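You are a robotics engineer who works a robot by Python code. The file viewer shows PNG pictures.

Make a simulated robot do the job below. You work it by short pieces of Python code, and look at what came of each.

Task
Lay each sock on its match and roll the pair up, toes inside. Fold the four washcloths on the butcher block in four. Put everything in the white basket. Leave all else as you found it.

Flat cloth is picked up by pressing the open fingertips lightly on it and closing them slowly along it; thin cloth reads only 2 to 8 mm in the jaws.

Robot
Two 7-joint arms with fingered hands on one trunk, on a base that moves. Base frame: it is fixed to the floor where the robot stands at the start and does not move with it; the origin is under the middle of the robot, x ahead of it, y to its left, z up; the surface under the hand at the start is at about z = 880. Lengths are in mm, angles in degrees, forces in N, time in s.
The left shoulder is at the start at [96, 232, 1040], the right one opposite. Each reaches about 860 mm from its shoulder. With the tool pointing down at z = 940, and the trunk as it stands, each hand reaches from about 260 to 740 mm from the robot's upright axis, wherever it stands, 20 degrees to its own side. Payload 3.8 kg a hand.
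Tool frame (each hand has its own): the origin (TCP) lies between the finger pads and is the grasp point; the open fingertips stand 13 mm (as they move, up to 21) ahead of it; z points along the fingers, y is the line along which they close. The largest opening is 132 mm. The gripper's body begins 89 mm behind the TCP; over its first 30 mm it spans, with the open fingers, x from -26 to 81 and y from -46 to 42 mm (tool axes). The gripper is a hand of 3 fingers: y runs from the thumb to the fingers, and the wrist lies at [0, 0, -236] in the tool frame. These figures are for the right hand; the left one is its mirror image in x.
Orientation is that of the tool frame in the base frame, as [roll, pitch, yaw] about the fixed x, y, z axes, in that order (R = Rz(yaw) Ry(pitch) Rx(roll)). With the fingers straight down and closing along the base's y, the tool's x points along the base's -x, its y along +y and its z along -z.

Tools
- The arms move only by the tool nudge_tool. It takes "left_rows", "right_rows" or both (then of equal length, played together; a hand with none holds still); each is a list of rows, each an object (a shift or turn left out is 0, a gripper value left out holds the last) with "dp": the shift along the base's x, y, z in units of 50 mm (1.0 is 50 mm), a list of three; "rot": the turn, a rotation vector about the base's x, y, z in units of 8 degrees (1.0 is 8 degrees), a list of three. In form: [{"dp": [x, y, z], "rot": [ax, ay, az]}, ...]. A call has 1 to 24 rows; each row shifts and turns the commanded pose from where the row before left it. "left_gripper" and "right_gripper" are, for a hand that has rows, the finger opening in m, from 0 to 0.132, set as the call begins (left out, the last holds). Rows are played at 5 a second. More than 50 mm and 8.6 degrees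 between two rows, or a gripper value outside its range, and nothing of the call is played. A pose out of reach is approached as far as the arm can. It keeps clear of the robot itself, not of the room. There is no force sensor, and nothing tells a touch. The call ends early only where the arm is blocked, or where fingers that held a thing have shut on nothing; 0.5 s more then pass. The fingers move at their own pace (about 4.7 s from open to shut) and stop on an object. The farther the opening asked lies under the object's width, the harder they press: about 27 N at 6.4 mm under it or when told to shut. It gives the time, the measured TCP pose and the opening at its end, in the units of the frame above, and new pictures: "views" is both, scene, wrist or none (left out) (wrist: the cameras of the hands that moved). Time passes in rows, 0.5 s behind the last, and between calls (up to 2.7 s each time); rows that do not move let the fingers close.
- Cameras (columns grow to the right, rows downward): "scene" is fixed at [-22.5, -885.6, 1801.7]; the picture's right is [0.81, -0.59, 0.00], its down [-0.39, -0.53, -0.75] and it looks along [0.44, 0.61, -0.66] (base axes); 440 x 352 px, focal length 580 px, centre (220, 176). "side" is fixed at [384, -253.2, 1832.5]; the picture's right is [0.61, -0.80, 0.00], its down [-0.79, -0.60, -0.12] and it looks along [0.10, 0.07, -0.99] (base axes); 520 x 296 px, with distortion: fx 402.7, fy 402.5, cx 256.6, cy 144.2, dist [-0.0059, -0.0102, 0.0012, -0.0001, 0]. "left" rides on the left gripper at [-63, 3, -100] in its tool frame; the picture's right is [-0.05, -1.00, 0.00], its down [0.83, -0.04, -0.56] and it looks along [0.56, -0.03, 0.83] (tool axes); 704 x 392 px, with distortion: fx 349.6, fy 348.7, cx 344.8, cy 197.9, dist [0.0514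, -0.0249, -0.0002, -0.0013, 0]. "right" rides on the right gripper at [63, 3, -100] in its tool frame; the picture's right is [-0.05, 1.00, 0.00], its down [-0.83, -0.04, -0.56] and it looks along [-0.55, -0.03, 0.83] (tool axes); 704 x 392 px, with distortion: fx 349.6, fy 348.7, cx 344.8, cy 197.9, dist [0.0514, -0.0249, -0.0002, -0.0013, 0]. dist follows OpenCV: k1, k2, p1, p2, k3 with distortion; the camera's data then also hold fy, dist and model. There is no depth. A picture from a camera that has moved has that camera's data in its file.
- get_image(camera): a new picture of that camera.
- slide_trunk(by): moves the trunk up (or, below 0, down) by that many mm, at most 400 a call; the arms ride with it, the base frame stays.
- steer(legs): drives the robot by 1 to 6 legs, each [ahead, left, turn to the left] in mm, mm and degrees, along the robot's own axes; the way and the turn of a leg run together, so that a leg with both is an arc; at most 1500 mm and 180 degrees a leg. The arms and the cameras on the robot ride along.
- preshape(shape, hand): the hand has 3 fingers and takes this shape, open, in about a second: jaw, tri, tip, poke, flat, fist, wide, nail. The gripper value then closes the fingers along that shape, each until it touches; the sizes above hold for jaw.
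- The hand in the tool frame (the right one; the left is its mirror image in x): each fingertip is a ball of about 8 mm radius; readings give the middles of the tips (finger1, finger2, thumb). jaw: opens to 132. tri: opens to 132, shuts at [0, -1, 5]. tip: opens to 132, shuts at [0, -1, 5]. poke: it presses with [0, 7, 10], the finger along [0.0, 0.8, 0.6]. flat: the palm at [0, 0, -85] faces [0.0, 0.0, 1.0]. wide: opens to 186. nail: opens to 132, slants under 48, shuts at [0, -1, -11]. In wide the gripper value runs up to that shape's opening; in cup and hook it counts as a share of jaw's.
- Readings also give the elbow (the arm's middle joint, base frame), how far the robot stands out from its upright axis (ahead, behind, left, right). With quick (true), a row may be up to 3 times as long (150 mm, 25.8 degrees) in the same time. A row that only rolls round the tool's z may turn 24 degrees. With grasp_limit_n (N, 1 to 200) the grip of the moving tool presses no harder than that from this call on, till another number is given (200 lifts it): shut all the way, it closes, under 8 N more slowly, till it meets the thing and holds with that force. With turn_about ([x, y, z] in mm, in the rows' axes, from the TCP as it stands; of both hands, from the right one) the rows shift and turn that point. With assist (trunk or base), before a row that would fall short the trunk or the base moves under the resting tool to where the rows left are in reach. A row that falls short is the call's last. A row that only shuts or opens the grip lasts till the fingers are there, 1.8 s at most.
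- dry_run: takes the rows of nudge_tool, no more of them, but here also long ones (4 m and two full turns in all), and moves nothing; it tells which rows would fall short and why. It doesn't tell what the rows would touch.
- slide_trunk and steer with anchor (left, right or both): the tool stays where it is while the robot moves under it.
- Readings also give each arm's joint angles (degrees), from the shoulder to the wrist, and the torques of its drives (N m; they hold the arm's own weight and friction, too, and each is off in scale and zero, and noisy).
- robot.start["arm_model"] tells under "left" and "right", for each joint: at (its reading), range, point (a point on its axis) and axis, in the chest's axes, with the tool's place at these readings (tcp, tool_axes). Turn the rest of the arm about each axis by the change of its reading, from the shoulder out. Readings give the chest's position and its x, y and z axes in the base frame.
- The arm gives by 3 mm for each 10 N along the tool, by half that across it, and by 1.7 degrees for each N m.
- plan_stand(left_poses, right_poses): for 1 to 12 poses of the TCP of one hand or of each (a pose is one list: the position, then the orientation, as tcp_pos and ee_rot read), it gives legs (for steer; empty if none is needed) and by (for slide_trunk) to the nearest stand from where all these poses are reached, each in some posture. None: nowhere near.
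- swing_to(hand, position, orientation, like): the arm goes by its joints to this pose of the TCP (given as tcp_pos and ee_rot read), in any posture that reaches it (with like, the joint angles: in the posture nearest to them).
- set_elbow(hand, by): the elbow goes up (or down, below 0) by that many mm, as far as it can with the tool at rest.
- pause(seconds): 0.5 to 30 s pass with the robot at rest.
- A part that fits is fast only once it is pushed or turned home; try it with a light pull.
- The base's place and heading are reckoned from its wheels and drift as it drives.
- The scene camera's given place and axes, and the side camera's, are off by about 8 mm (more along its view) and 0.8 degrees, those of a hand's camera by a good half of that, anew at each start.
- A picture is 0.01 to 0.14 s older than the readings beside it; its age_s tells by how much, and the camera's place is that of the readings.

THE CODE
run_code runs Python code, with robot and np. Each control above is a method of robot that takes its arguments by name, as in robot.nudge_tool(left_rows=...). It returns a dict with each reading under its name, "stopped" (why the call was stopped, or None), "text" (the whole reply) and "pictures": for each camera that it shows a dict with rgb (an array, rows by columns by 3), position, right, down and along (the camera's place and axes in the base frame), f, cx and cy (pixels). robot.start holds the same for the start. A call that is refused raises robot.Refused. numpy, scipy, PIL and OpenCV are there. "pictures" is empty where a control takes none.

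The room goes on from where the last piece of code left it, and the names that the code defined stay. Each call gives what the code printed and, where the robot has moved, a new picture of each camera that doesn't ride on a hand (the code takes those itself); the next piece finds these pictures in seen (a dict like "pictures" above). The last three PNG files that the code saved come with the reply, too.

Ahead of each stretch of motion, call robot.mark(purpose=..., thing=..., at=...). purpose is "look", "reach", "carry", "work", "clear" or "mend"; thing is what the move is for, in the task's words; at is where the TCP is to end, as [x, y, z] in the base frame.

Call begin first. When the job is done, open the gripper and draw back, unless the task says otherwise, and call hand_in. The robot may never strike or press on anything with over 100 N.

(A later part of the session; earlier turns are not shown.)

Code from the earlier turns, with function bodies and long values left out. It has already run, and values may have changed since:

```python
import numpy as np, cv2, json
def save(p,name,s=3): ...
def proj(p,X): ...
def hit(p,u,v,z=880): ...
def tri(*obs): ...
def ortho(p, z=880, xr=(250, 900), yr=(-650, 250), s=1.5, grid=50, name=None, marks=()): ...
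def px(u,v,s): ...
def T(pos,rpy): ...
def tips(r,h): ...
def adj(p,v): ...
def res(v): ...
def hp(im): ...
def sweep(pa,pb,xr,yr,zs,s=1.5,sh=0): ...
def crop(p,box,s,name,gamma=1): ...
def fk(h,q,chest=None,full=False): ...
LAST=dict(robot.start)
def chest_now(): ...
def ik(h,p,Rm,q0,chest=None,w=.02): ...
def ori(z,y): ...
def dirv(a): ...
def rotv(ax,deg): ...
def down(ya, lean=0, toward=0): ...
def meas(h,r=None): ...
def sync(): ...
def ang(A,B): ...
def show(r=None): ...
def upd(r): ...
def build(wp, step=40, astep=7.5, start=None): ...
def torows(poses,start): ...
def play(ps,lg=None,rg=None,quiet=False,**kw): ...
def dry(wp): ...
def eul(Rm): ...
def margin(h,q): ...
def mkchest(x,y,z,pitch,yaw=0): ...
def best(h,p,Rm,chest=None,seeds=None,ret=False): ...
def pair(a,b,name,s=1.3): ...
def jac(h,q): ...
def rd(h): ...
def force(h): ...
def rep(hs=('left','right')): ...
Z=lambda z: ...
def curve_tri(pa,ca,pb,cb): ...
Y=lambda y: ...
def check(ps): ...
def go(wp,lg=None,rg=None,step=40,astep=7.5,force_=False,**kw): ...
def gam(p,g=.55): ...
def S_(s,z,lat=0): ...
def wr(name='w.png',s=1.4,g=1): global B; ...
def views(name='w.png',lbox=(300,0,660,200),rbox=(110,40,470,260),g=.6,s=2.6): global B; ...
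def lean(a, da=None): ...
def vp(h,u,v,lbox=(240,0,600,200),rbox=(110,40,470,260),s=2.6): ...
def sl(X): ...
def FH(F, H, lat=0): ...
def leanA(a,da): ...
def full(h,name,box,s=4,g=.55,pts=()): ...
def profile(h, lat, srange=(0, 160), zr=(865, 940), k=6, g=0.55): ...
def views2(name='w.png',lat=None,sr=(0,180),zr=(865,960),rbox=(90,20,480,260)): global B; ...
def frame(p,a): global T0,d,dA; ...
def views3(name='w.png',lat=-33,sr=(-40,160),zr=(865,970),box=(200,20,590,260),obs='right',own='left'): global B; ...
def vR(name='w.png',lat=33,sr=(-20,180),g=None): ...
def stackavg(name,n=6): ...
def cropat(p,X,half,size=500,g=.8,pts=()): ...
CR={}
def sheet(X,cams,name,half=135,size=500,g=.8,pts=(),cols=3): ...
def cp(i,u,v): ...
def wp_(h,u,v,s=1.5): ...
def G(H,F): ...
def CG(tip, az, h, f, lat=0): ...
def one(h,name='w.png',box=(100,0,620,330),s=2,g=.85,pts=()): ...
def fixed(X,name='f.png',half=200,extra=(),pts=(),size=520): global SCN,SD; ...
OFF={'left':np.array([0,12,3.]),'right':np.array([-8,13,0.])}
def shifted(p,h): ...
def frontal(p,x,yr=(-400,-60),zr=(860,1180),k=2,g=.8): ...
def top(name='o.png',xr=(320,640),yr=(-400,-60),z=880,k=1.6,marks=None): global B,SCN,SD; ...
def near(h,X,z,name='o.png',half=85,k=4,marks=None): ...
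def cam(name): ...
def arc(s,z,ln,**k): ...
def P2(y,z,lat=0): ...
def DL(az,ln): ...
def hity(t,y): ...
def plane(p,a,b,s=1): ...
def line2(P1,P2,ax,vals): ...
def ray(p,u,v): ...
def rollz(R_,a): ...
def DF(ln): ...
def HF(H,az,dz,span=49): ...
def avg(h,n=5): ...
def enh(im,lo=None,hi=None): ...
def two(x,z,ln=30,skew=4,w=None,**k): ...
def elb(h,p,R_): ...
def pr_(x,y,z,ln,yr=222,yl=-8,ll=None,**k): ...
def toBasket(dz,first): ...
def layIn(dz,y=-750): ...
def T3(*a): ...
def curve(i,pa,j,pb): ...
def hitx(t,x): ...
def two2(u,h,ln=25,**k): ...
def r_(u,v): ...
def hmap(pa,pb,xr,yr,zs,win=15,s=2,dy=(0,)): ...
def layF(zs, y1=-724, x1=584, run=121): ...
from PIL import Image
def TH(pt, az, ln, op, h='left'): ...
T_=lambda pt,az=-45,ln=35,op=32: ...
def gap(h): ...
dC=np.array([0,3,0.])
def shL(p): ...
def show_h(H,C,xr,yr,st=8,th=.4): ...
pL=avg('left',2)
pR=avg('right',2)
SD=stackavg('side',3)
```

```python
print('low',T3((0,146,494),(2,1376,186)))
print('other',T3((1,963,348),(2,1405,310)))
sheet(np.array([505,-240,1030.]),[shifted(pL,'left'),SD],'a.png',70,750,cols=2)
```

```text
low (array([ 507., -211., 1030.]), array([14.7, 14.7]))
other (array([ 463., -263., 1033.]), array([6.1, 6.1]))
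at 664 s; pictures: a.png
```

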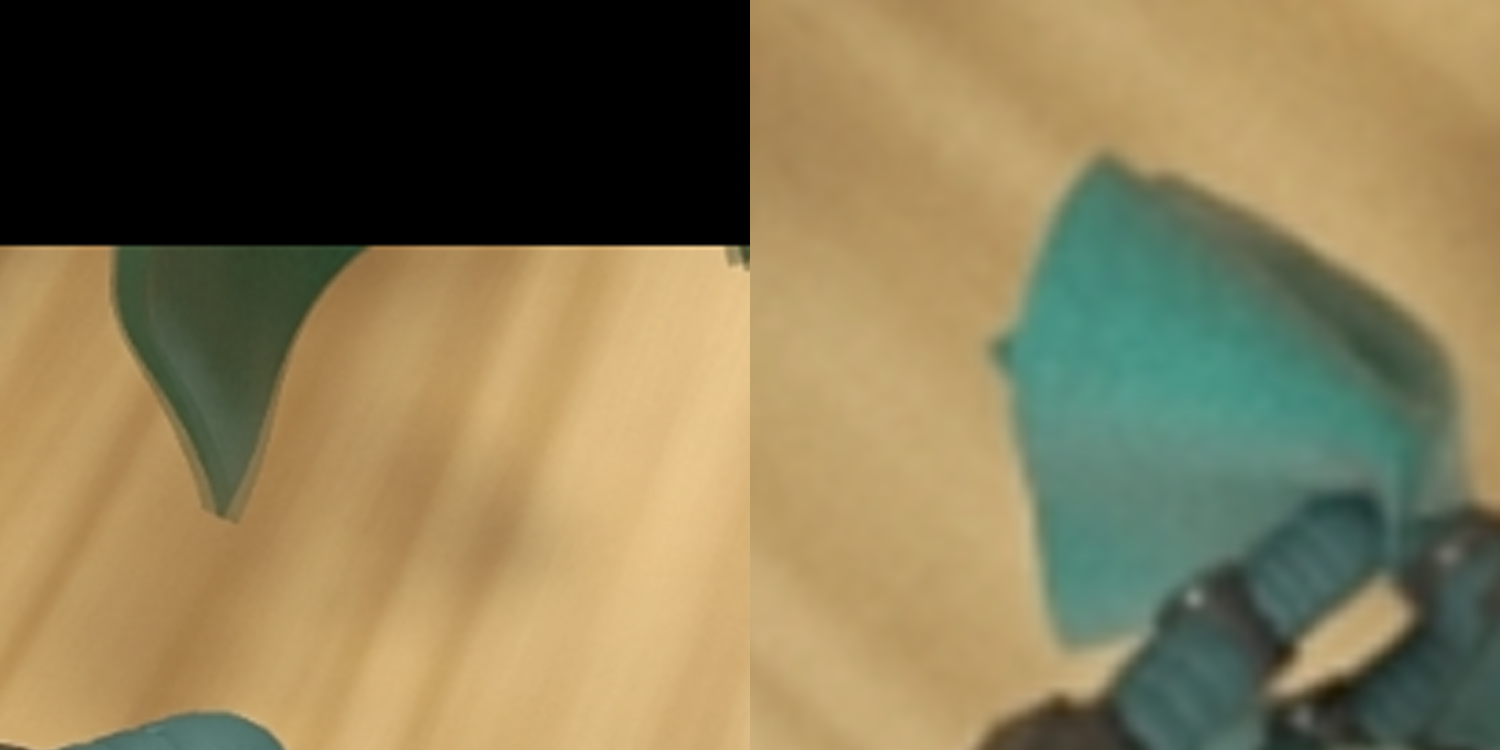

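```python
pL=cam('left');pR=cam('right');SD=stackavg('side',3)
pw=shifted(pL,'left')
pts=[hit(pw,288,75,z) for z in (1060,1040,1020,1000,980,960)];print(np.round(pts))
sheet(np.array([505,-250,1030.]),[pw,SD,shifted(pR,'right')],'a.png',100,600,cols=3,pts=pts)
```

```text
[[ 503. -178. 1060.]
 [ 515. -197. 1040.]
 [ 527. -216. 1020.]
 [ 539. -235. 1000.]
 [ 551. -253.  980.]
 [ 564. -272.  960.]]
at 664 s; pictures: a.png
```

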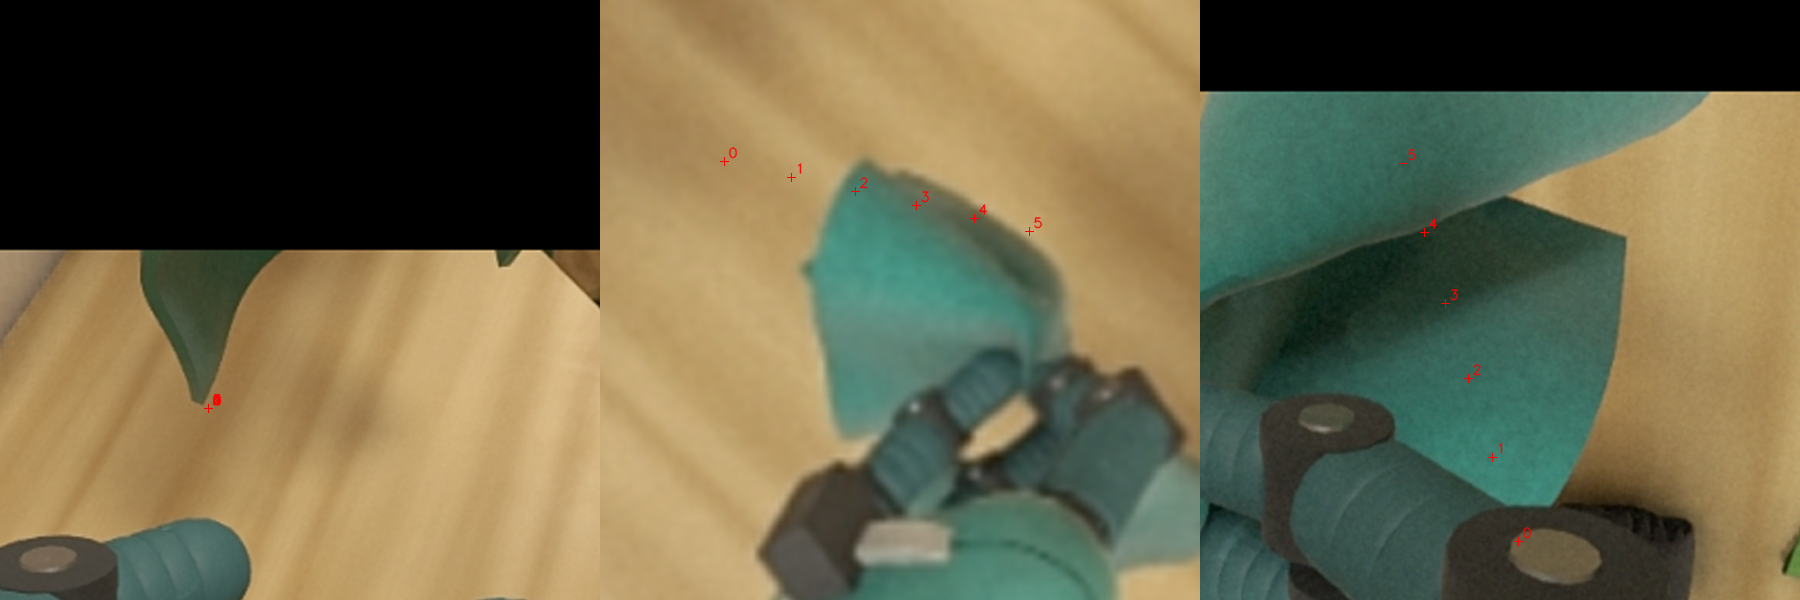

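```python
pL1=pL
elb('left',np.array([505,-150,1020.]),down(12,66,-66))
r=go([{'left':((505,-150,1020),down(12,66,-66)),'n':4}],quiet=True)
pL=cam('left');pR=cam('right');SD=stackavg('side',3);SCN=stackavg('scene',3)
Image.fromarray(gam(pL,0.7)['rgb']).resize((1408,784),Image.LANCZOS).save('b.png')
sheet(np.array([545,-250,1000.]),[shifted(pL1,'left'),shifted(pL,'left'),SCN],'a.png',70,600,cols=3,g=.65)
```

```text
left [ 505. -150. 1020.] q [  91.   87.  -40.  122.  -70.   36. -111.] minmargin 22.0 err 0.0 elbow [ 250.  286. 1049.]
at 667 s; pictures: scene, side, b.png, a.png
```

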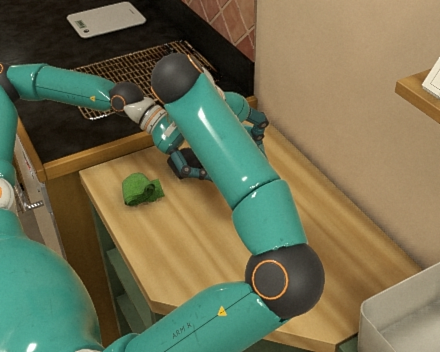

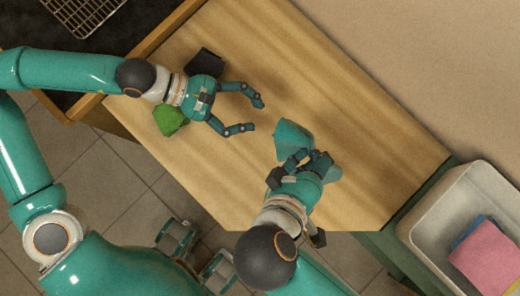

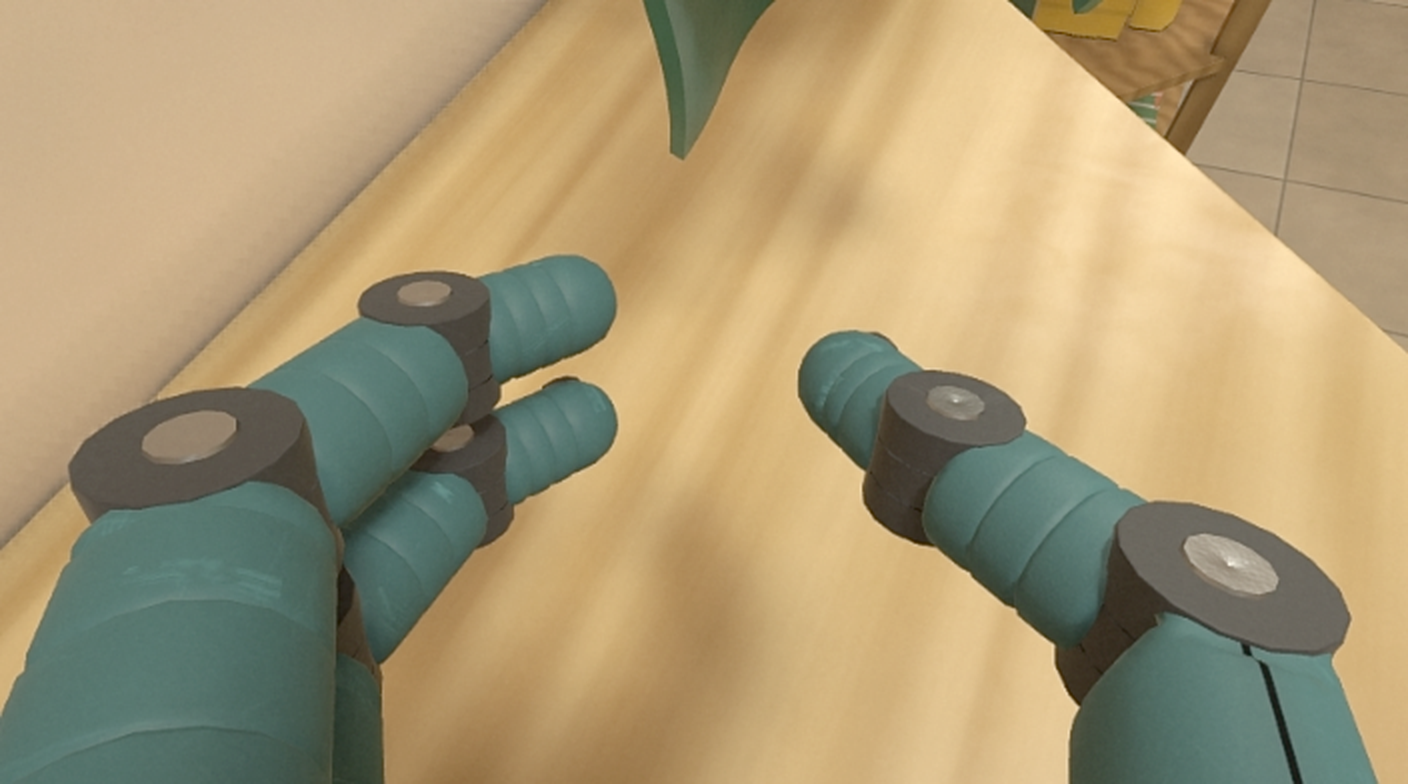

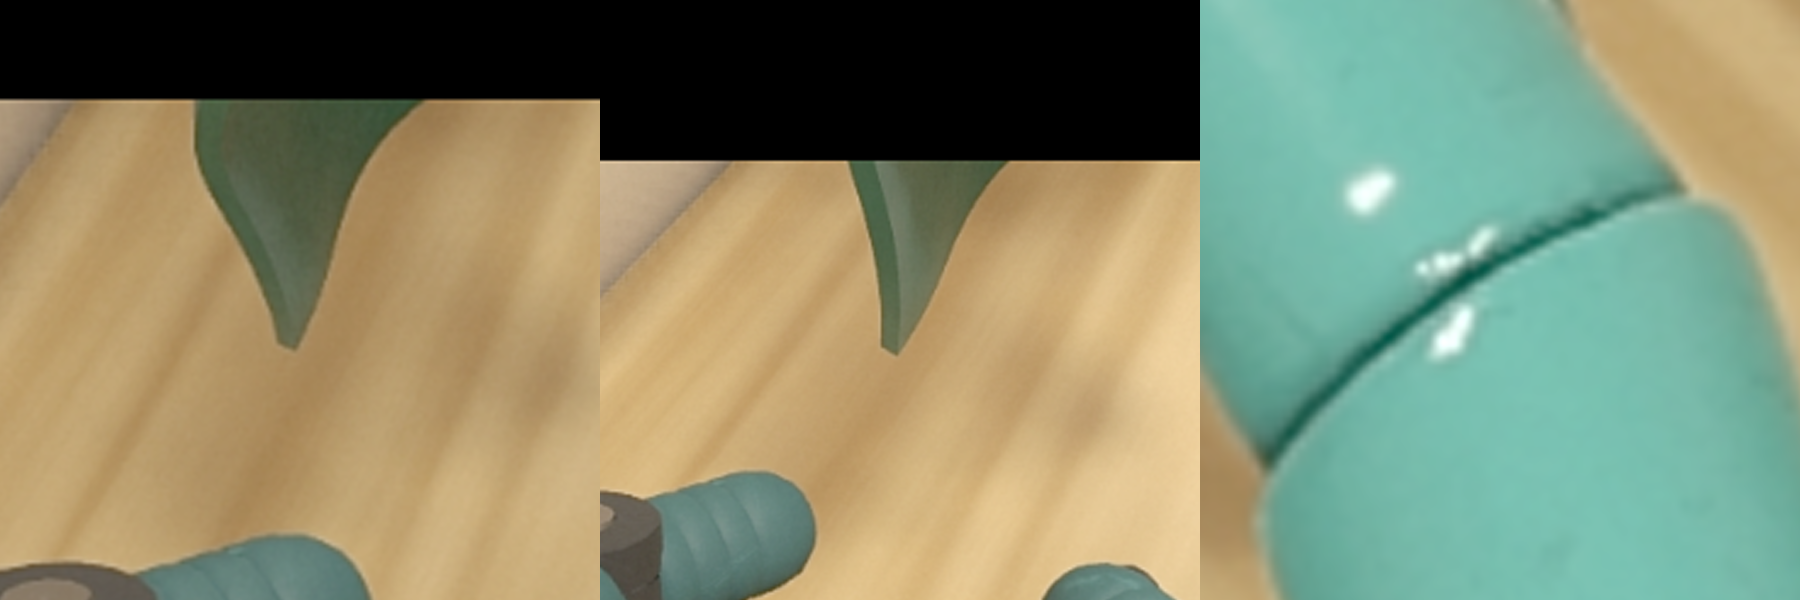

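```python
print(T3((0,287,348),(1,890,352)),CR[0][0]['position'].round(),CR[1][0]['position'].round())
for z in (1020,1000,990,980,970): print(z,hit(*cp(0,287,348),z).round(1),hit(*cp(1,890,352),z).round(1))
```

```text
(array([ 544., -238.,  998.]), array([1.1, 1.1])) [ 431.  -68. 1178.] [ 473. -106. 1117.]
1020 [ 531.  -217.6 1020. ] [ 529.6 -212.2 1020. ]
1000 [ 543.8 -236.6 1000. ] [ 541.3 -234.1 1000. ]
990 [ 550.1 -246.1  990. ] [ 547.2 -245.1  990. ]
980 [ 556.5 -255.6  980. ] [ 553.1 -256.1  980. ]
970 [ 562.9 -265.   970. ] [ 559.  -267.1  970. ]
at 667 s; pictures: none, as the robot has not moved
```

```python
pR=avg('right',2);SD=stackavg('side',6)
sheet(np.array([485,-255,1060.]),[shifted(pR,'right'),SD],'a.png',85,800,cols=2,g=.75)
Image.fromarray(gam(pR,0.75)['rgb']).resize((1408,784),Image.LANCZOS).save('b.png')
```

```text
at 667 s; pictures: a.png, b.png
```

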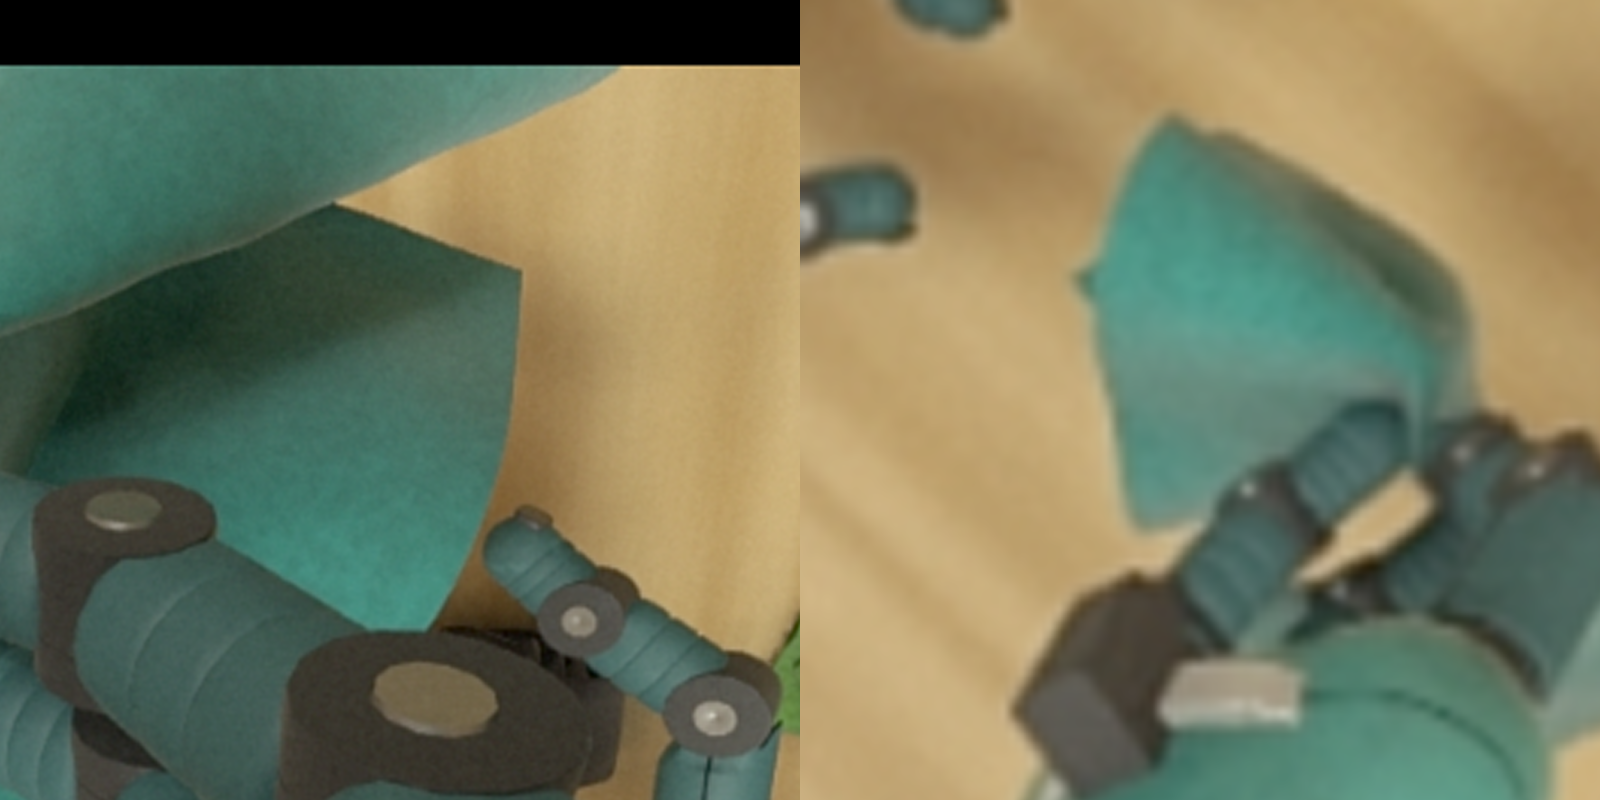

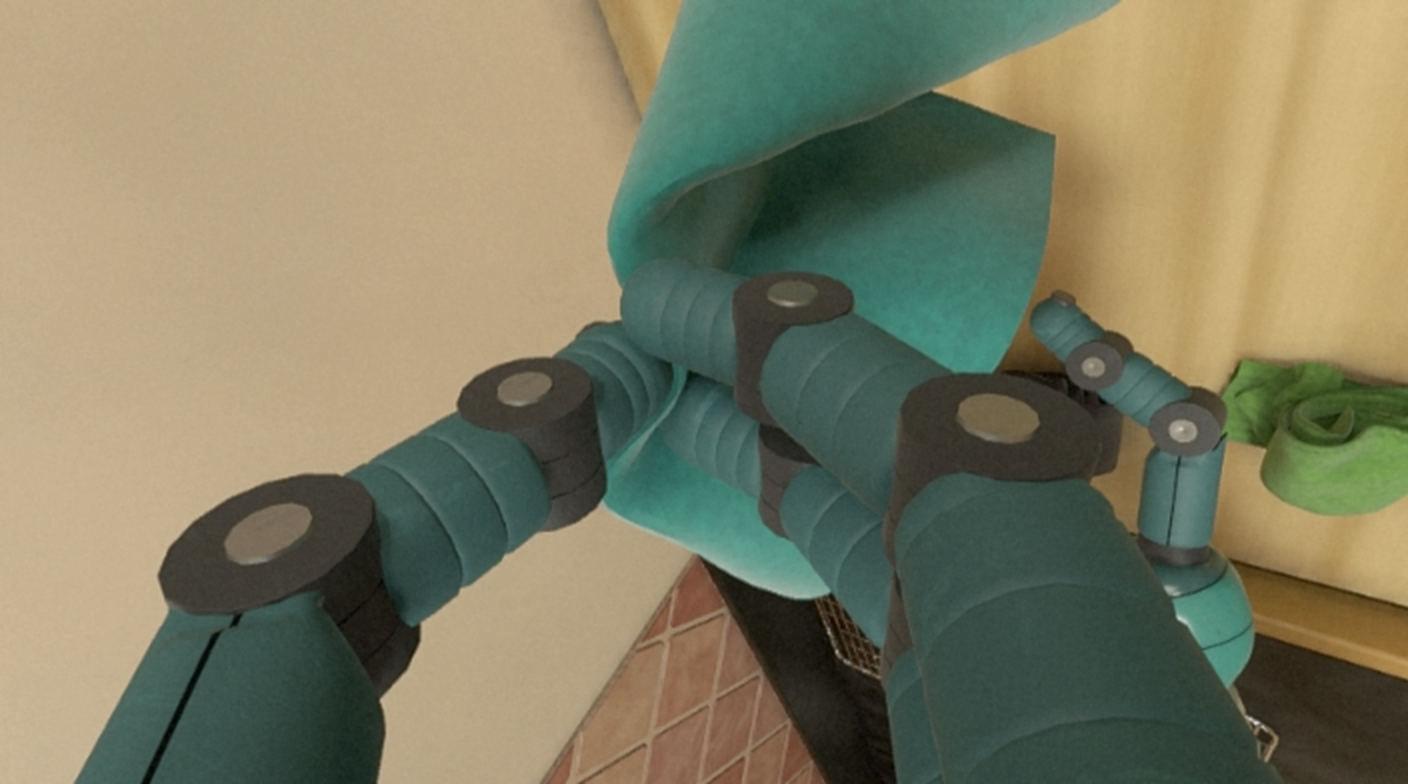

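```python
print(T3((0,522,269),(1,1135,530)))
for z in (1100,1080,1060,1040,1020): print(z,hit(*cp(0,522,269),z).round(),hit(*cp(1,1135,530),z).round())
curve(0,[(518,350),(508,440),(485,520),(450,590)],1,[(1135,530),(1118,450),(1100,350),(1100,260),(1125,180),(1172,115)])
print('second low corner',T3 if 0 else tri((shifted(pL1,'left'),430,6),(shifted(pL,'left'),541,6)))
print(CR[0][0]['position'])
```

```text
(array([ 463., -264., 1037.]), array([6.8, 6.8]))
1100 [ 448. -297. 1100.] [ 451. -260. 1100.]
1080 [ 455. -287. 1080.] [ 453. -260. 1080.]
1060 [ 461. -278. 1060.] [ 455. -261. 1060.]
1040 [ 468. -268. 1040.] [ 456. -261. 1040.]
1020 [ 474. -258. 1020.] [ 458. -261. 1020.]
(518, 350) [ 478. -239. 1017.] 0.0 [1109.  399.]
(508, 440) [ 466. -247. 1063.] 0.0 [1117.  447.]
(485, 520) [ 462. -249. 1089.] 0.0 [1119.  456.]
(450, 590) [ 464. -246. 1103.] 0.0 [1115.  434.]
second low corner (array([ 452.69635239, -329.78499729,  983.92488414]), [0.6782145805139567, 0.6782145805140212])
[ 402.93618907 -363.95899625 1239.13770562]
at 667 s; pictures: none, as the robot has not moved
```

```python
for az,ln in ((-45,62),(-52,64),(-60,66)):
    R_=down(az+90,ln,az);g_=np.array([487,-268,1036.])+OFF['left']+dC
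    print(az);elb('left',g_-R_[:,2]*65,R_);elb('left',g_,R_)
```

```text
-45
left [ 446. -212. 1070.] q [ 113.   70.  -39.  139. -110.   71.  -33.] minmargin 5.0 err 0.0 elbow [ 328.  215. 1078.]
left [ 487. -253. 1039.] q [ 116.   64.  -52.  132. -120.   65.  -31.] minmargin 12.0 err 0.0 elbow [ 352.  184. 1074.]
-52
left [ 451. -207. 1067.] q [ 104.   73.  -33.  137. -105.   61.  -45.] minmargin 7.0 err 0.0 elbow [ 312.  236. 1055.]
left [ 487. -253. 1039.] q [ 111.   67.  -49.  131. -116.   56.  -41.] minmargin 13.0 err 0.0 elbow [ 341.  202. 1061.]
-60
left [ 457. -202. 1065.] q [ 99.  77. -32. 133. -96.  50. -61.] minmargin 11.0 err 0.0 elbow [ 292.  255. 1046.]
left [ 487. -253. 1039.] q [ 108.   70.  -49.  128. -108.   46.  -54.] minmargin 16.0 err 0.0 elbow [ 329.  218. 1055.]
at 667 s; pictures: none, as the robot has not moved
```

```python
Rl=down(40,66,-50);g_=np.array([487,-268,1036.])+OFF['left']+dC
r=go([{'left':((468,-168,1045),down(26,66,-58))},{'left':(g_-Rl[:,2]*68+Z(-8),Rl),'n':3}],quiet=True)
pL=cam('left');pR=cam('right');SD=stackavg('side',3)
sheet(np.array([480,-262,1035.]),[shL(pL),shifted(pR,'right'),SD],'a.png',65,600,cols=3,g=.7)
Image.fromarray(gam(pL,0.7)['rgb']).resize((1408,784),Image.LANCZOS).save('b.png')
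```

```text
at 669 s; pictures: scene, side, a.png, b.png
```

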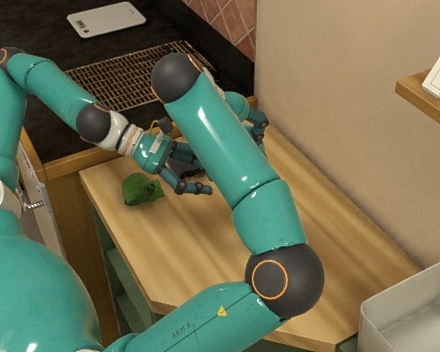

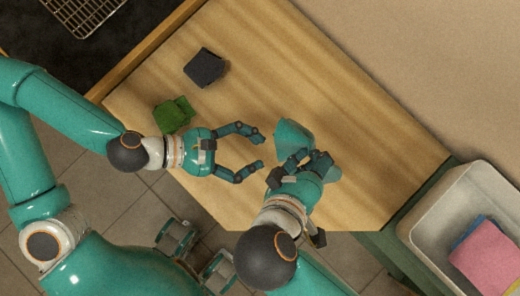

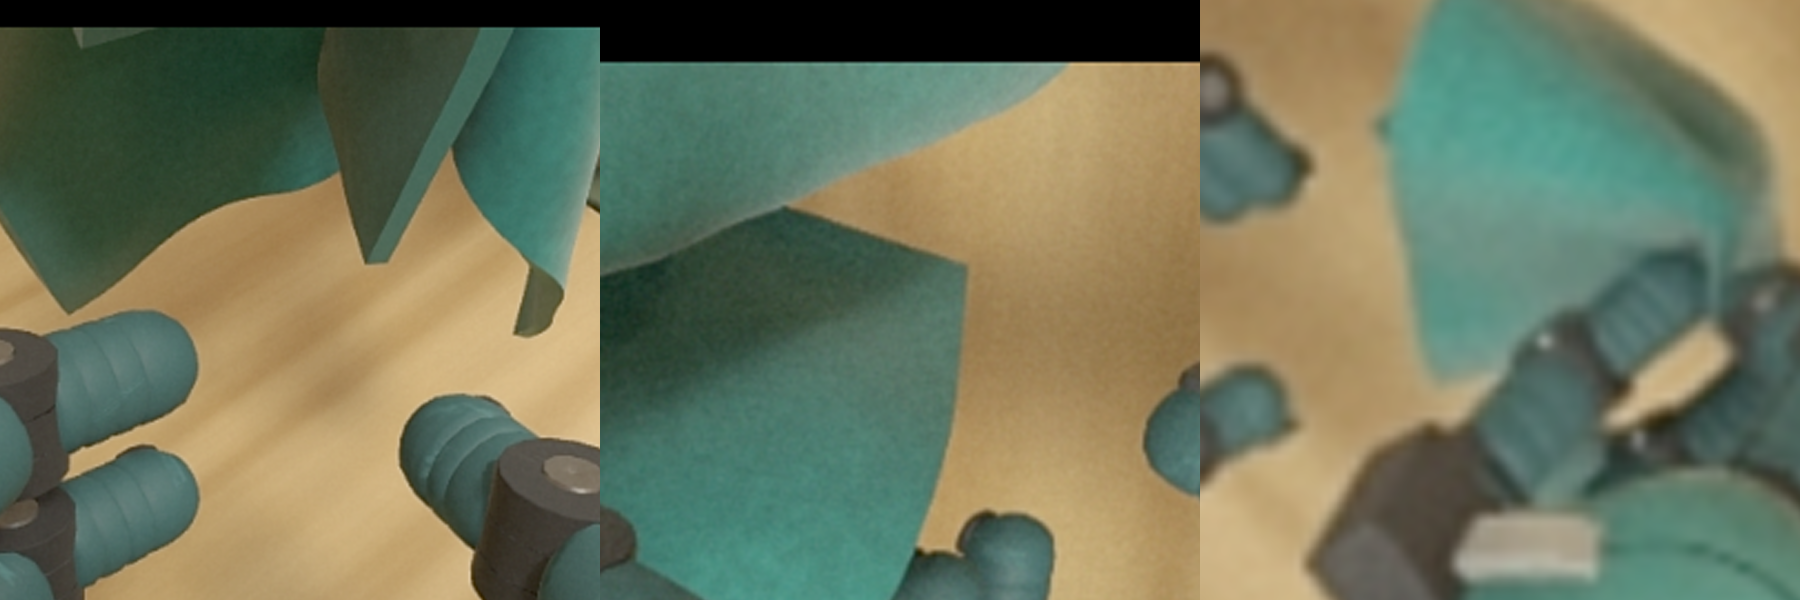

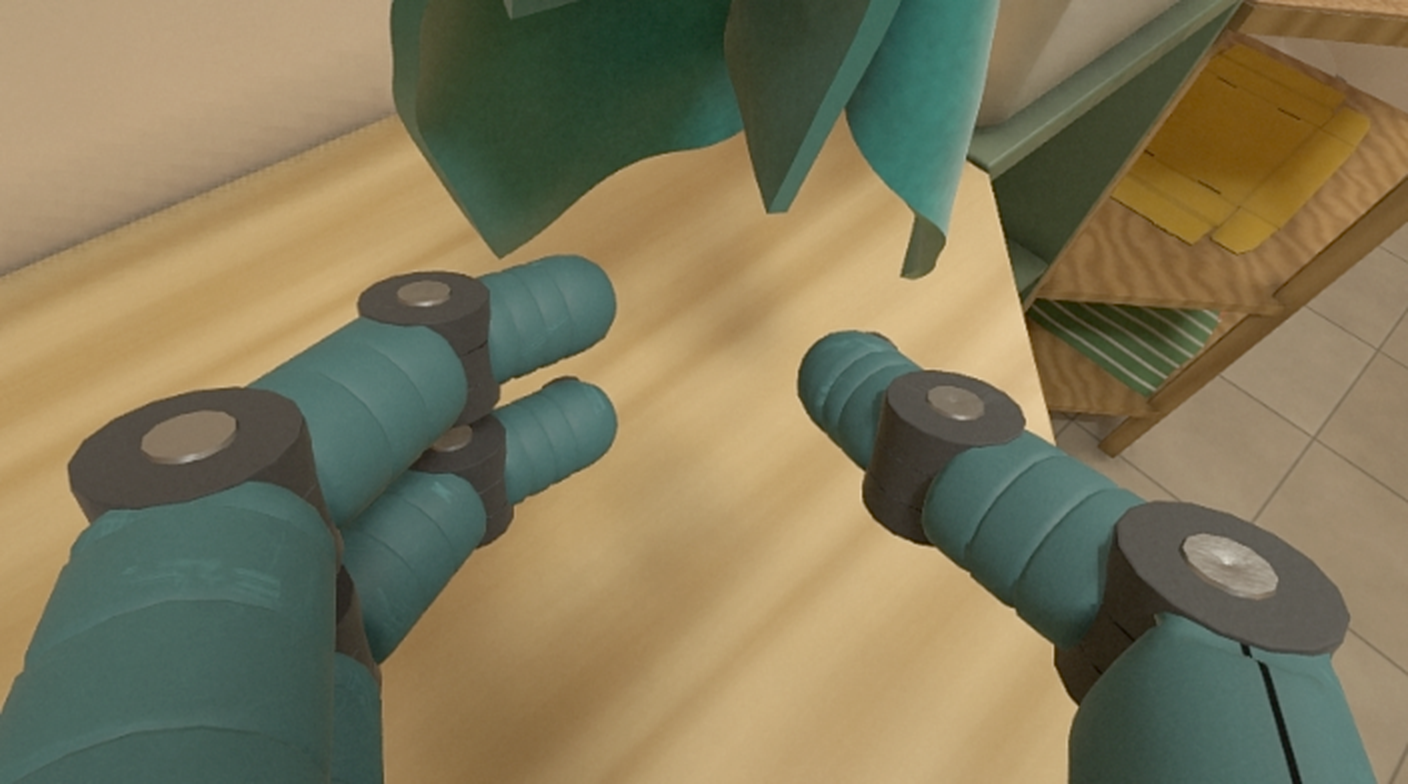

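```python
print('tip',T3((0,383,263),(1,968,266)))
print('near edge');curve(0,[(408,215),(440,150),(475,85),(505,30)],1,[(968,266),(965,340),(957,420),(940,490),(915,555),(890,610)])
print('far edge');curve(0,[(352,215),(335,155),(320,95),(322,40)],1,[(968,266),(910,247),(850,227),(785,206),(700,180)])
print(tips(LAST,'left')-OFF['left']-dC)
print('thumb seen by right',T3((0,450,440),(1,1185,440)))
```

```text
tip (array([ 466., -272., 1047.]), array([1.6, 1.6]))
near edge
(408, 215) [ 461. -264. 1067.] 0.0 [961. 377.]
(440, 150) [ 458. -264. 1081.] 0.0 [956. 426.]
(475, 85) [ 456. -265. 1092.] 0.0 [948. 458.]
(505, 30) [ 454. -266. 1100.] 0.0 [942. 482.]
far edge
(352, 215) [ 483. -281. 1044.] 0.0 [851. 227.]
(335, 155) [ 495. -290. 1047.] 0.0 [762. 199.]
(320, 95) [ 504. -297. 1053.] 1.7 [700. 180.]
(322, 40) [ 503. -299. 1062.] 5.0 [700. 180.]
[[ 470.12606796 -213.34245055 1065.18151415]
 [ 464.77244593 -206.52096835 1044.18922719]
 [ 430.65022585 -239.58371041 1055.4186165 ]]
thumb seen by right (array([ 433., -241., 1053.]), array([1.2, 1.2]))
at 669 s; pictures: none, as the robot has not moved
```

```python
Rl=down(50,66,-42);g_=np.array([478,-277,1065.])+OFF['left']+dC-5*Rl[:,2]
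r=go([{'left':(g_-np.array([26,-17,-6]),Rl),'n':3},{'left':(g_,Rl),'n':3}],quiet=True)
pL0=cam('left');pR0=cam('right')
r=go([{'left':(g_,Rl),'n':7}],lg=0,grasp_limit_n=25,quiet=True)
pL=cam('left');pR=cam('right');print(gap('left'),gap('right'))
sheet(np.array([475,-275,1060.]),[shL(pL0),shifted(pR0,'right'),shL(pL),shifted(pR,'right')],'a.png',55,600,cols=2,g=.7)
```

```text
11.550893415157477 12.299829817653233
at 674 s; pictures: scene, side, a.png
```

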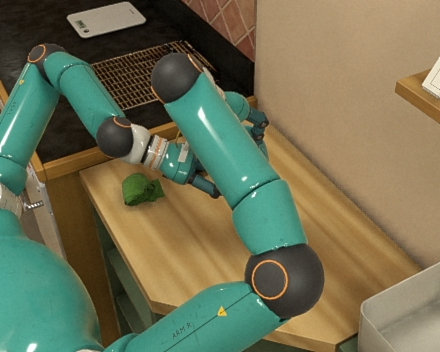

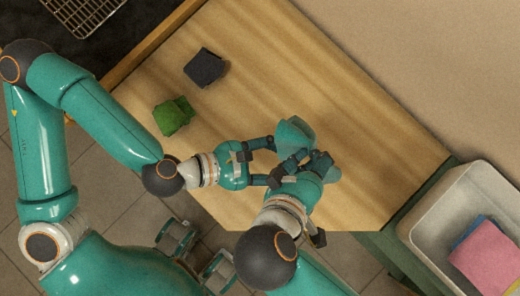

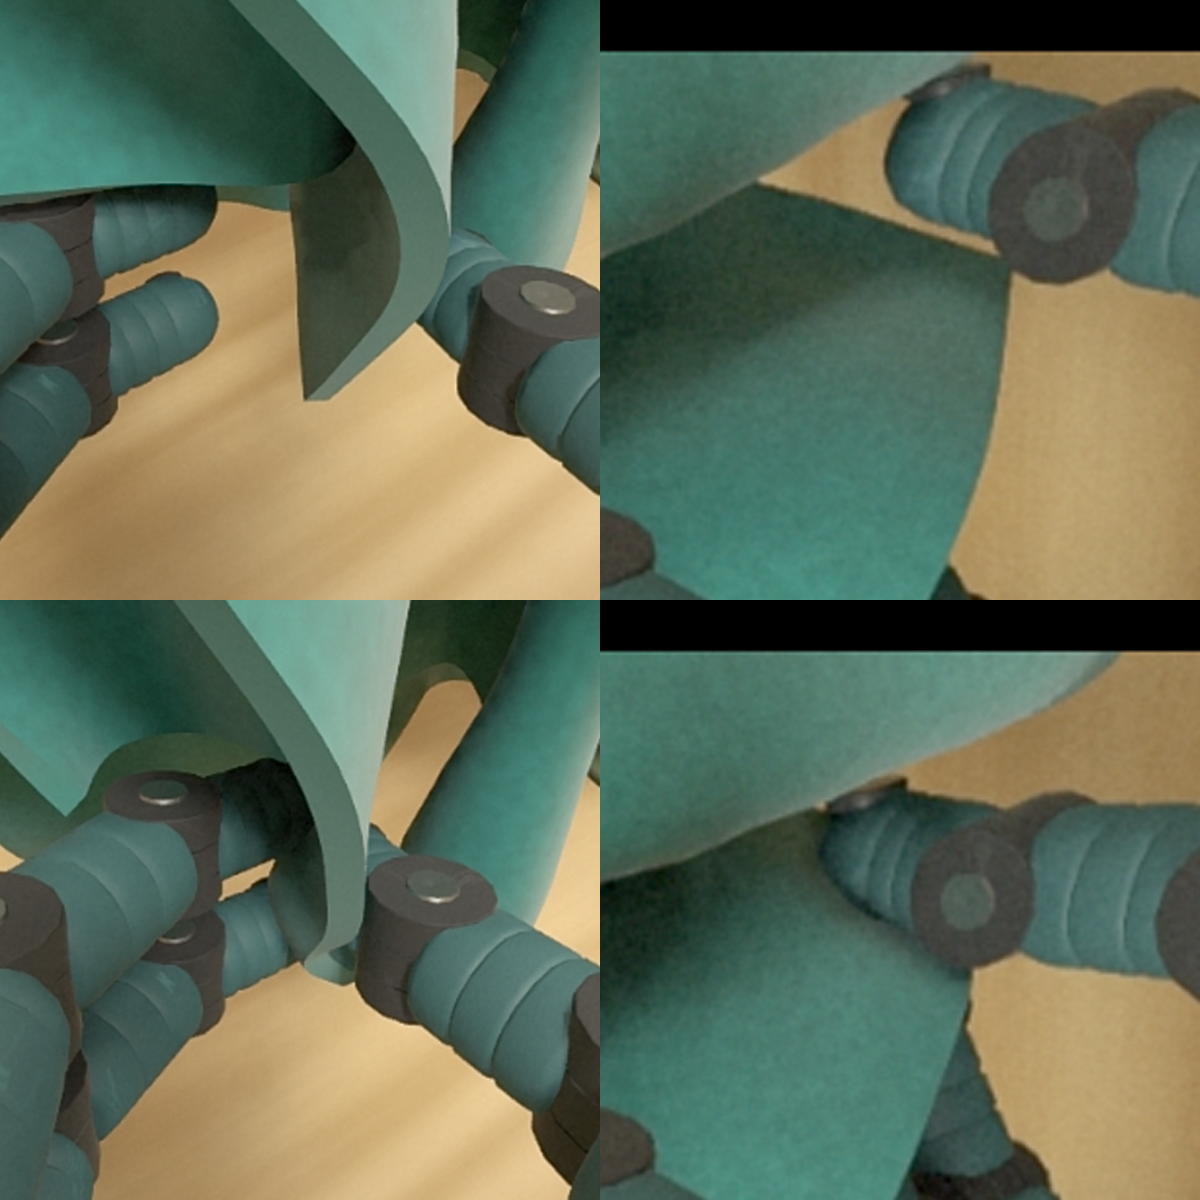

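```python
r=go([{'left':((462,-225,1085),down(42,58,-38)),'right':((480,-297,1172),None),'n':3},{'left':((462,-200,1135),down(32,48,-28)),'right':((480,-306,1160),None),'n':3}],quiet=True)
print(gap('left'))
r=go([{'left':((462,-200,1140),None),'right':(None,None),'n':4},{'left':((464,-196,1175),down(28,40,-15)),'right':((455,-350,1160),down(166,42,25)),'n':3},{'left':((465,-196,1215),down(25,30,0)),'right':((428,-395,1090),down(178,55,62)),'n':5},{'right':((425,-380,1030),down(184,60,80)),'n':3},{'left':(None,None),'n':3}],rg=28,grasp_limit_n=200,quiet=True)
print(gap('left'))
```

```text
10.252563171972708
10.252168963657548
at 680 s; pictures: scene, side
```

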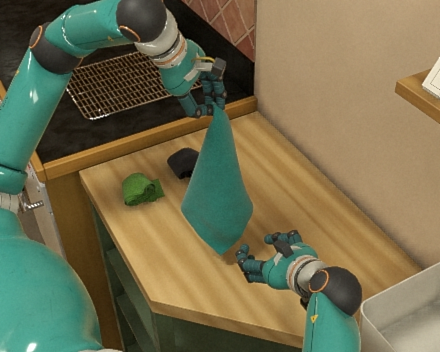

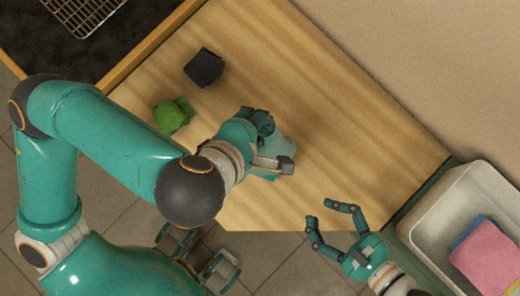

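```python
pR=avg('right',2);pL=avg('left',2);SD=stackavg('side',3);SCN=stackavg('scene',3)
sheet(np.array([460,-215,1020.]),[shifted(pR,'right'),shL(pL),SCN,SD],'a.png',140,700,cols=2)
Image.fromarray(np.vstack([gam(pL,0.85)['rgb'],gam(pR,0.85)['rgb']])).resize((1056,1176),Image.LANCZOS).save('b.png')
```

```text
at 683 s; pictures: a.png, b.png
```

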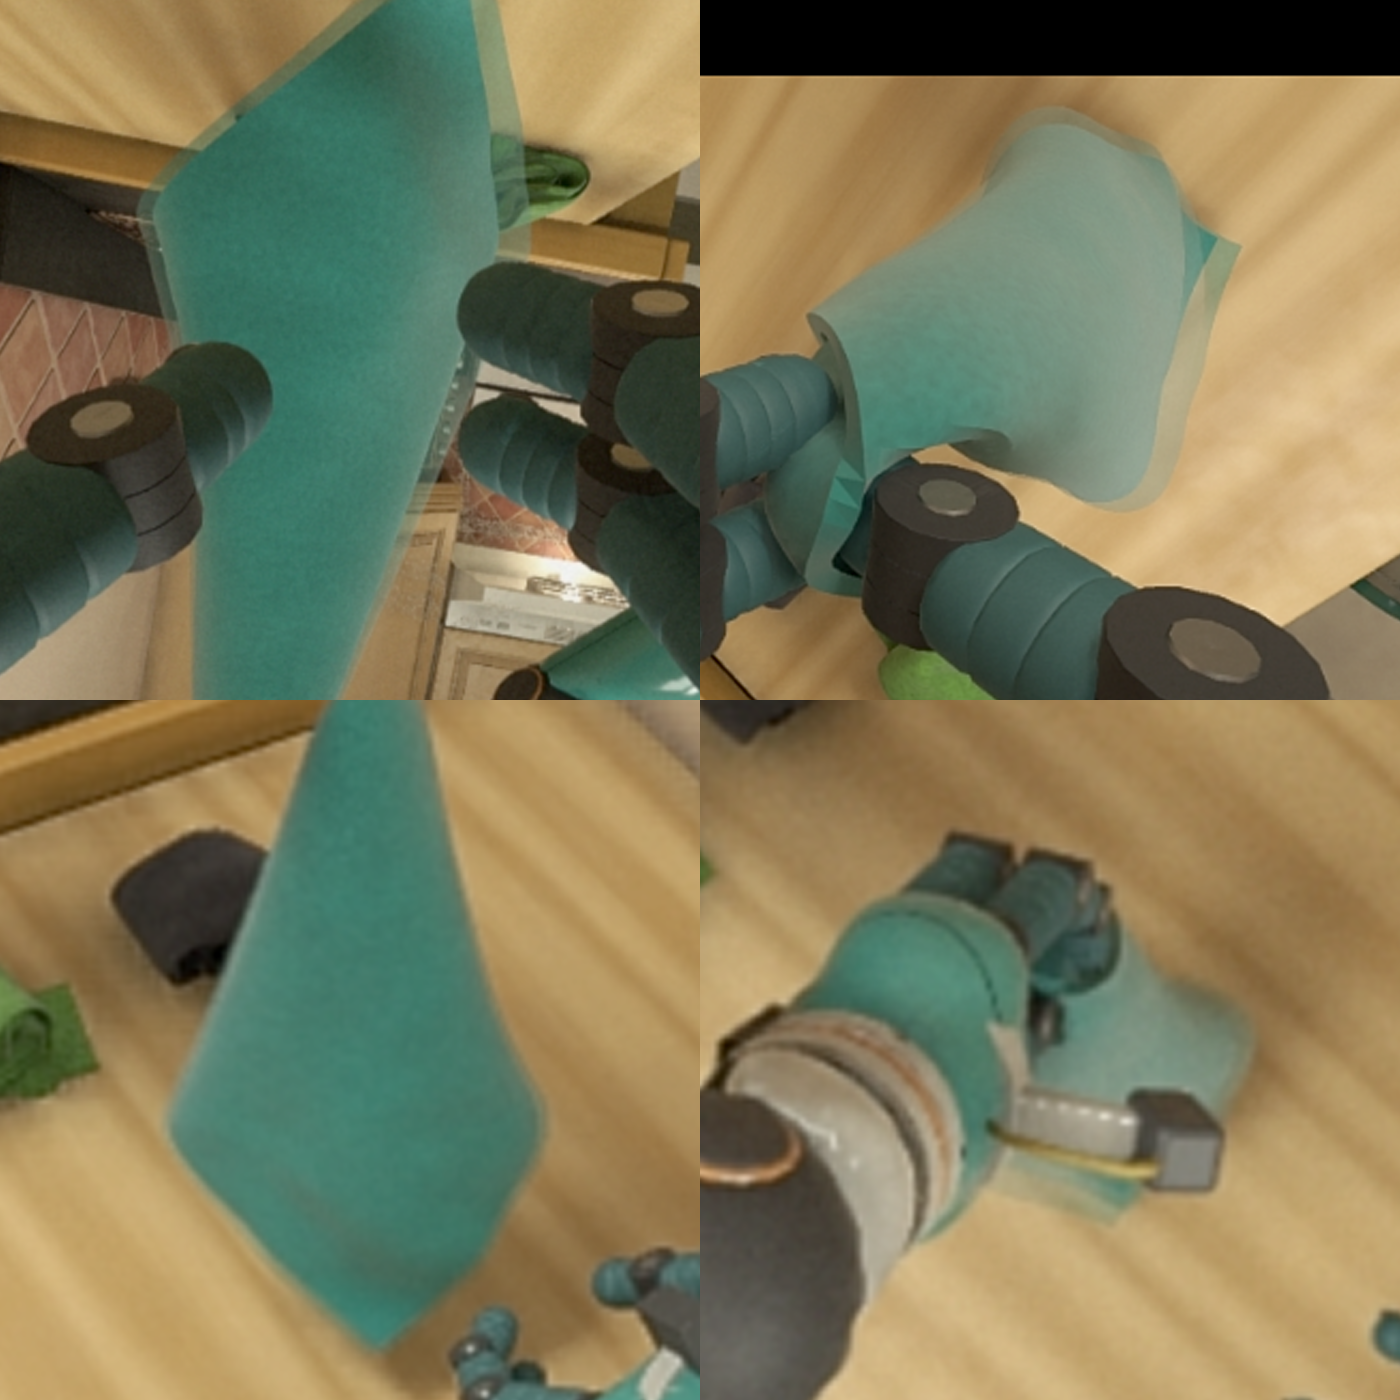

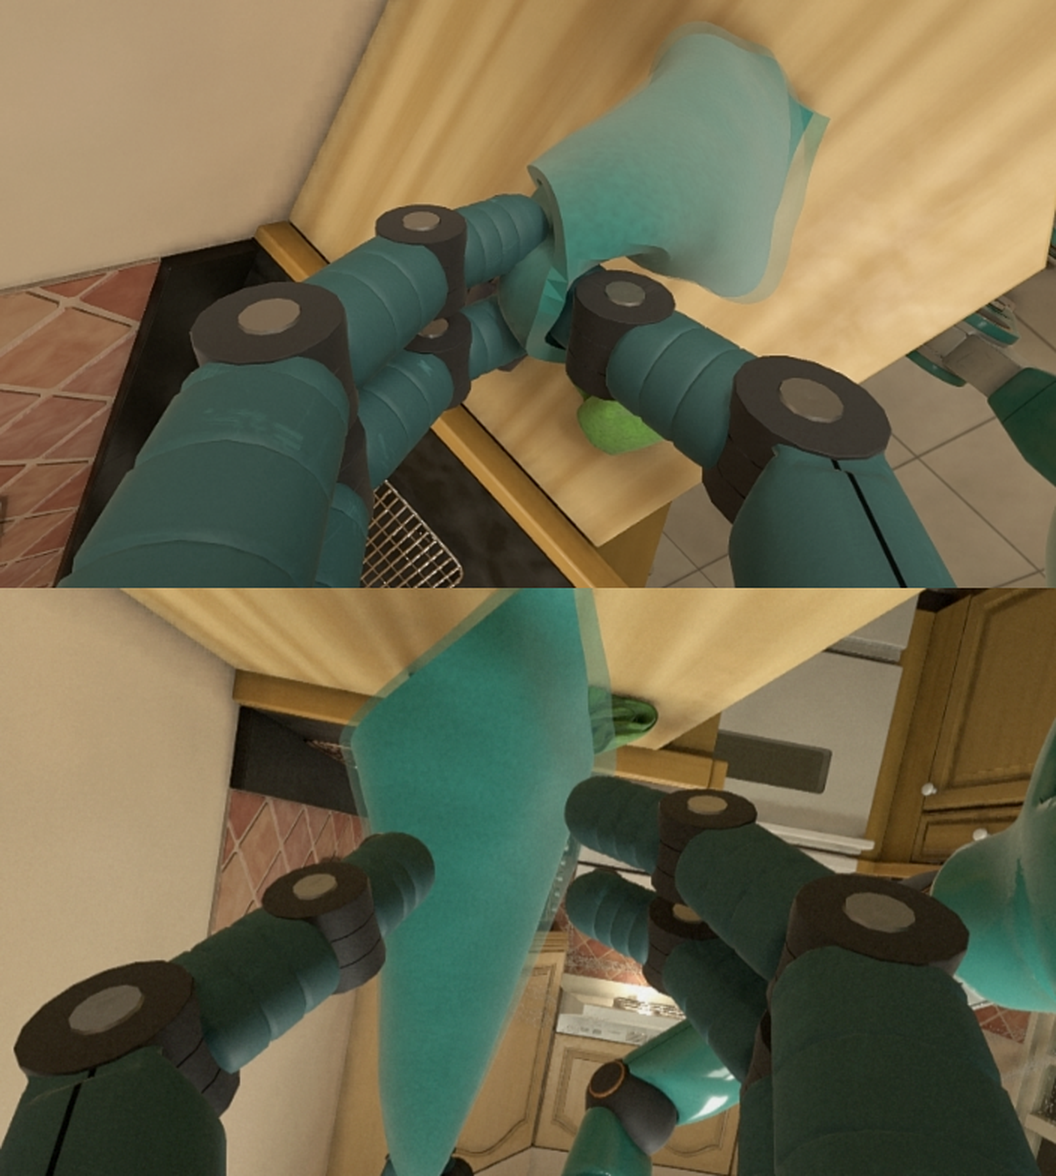

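```python
for p_,R_ in [((450,-150,1215),down(-30,35,0)),((450,-100,1215),down(-25,35,25)),((470,-60,1200),down(-30,50,20)),((480,-60,1200),down(-45,55,10)),((440,-170,1215),down(-50,30,-30)),((440,-170,1215),down(-70,30,-40)),((470,-100,1200),down(-70,55,0)),((470,-100,1200),down(-90,55,0))]:
    elb('left',np.array(p_,float),R_)
print(gap('left'),tips(LAST,'left'))
pL=cam('left');one('left','a.png',box=(200,80,480,280),s=5)
```

```text
left [ 450. -150. 1215.] q [ 163.   58.  -68.   95.  -79.  109. -136.] minmargin 6.0 err 0.0 elbow [ 289.  111. 1265.]
left [ 450. -100. 1215.] q [ 170.   58.  -81.   93.  -77.  115. -139.] minmargin 0.0 err 2.2 elbow [ 267.  111. 1284.]
left [ 470.  -60. 1200.] q [ 164.   67.  -76.  111.  -92.  113. -140.] minmargin 2.0 err 0.0 elbow [ 268.  159. 1255.]
left [ 480.  -60. 1200.] q [ 158.   72.  -69.  117.  -97.  107. -153.] minmargin 8.0 err 0.0 elbow [ 270.  186. 1231.]
left [ 440. -170. 1215.] q [ 156.   60.  -59.   92.  -71.  104. -153.] minmargin 11.0 err 0.0 elbow [ 304.  126. 1240.]
left [ 440. -170. 1215.] q [ 148.   58.  -48.   91.  -73.  107. -172.] minmargin 0.0 err 0.0 elbow [ 325.  123. 1216.]
left [ 470. -100. 1200.] q [ 157.   71.  -65.  118.  -95.  102. -171.] minmargin 1.0 err 0.0 elbow [ 277.  180. 1230.]
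left [ 470. -100. 1200.] q [ 170.   71.  -83.  125.  -98.   96. -172.] minmargin 0.0 err 40.3 elbow [ 247.  173. 1263.]
10.252168963657548 [[ 476.89195393 -205.77055246 1216.32051778]
 [ 465.85980265 -184.92840862 1211.74157923]
 [ 462.94730135 -199.37407423 1209.75913601]]
at 686 s; pictures: a.png
```

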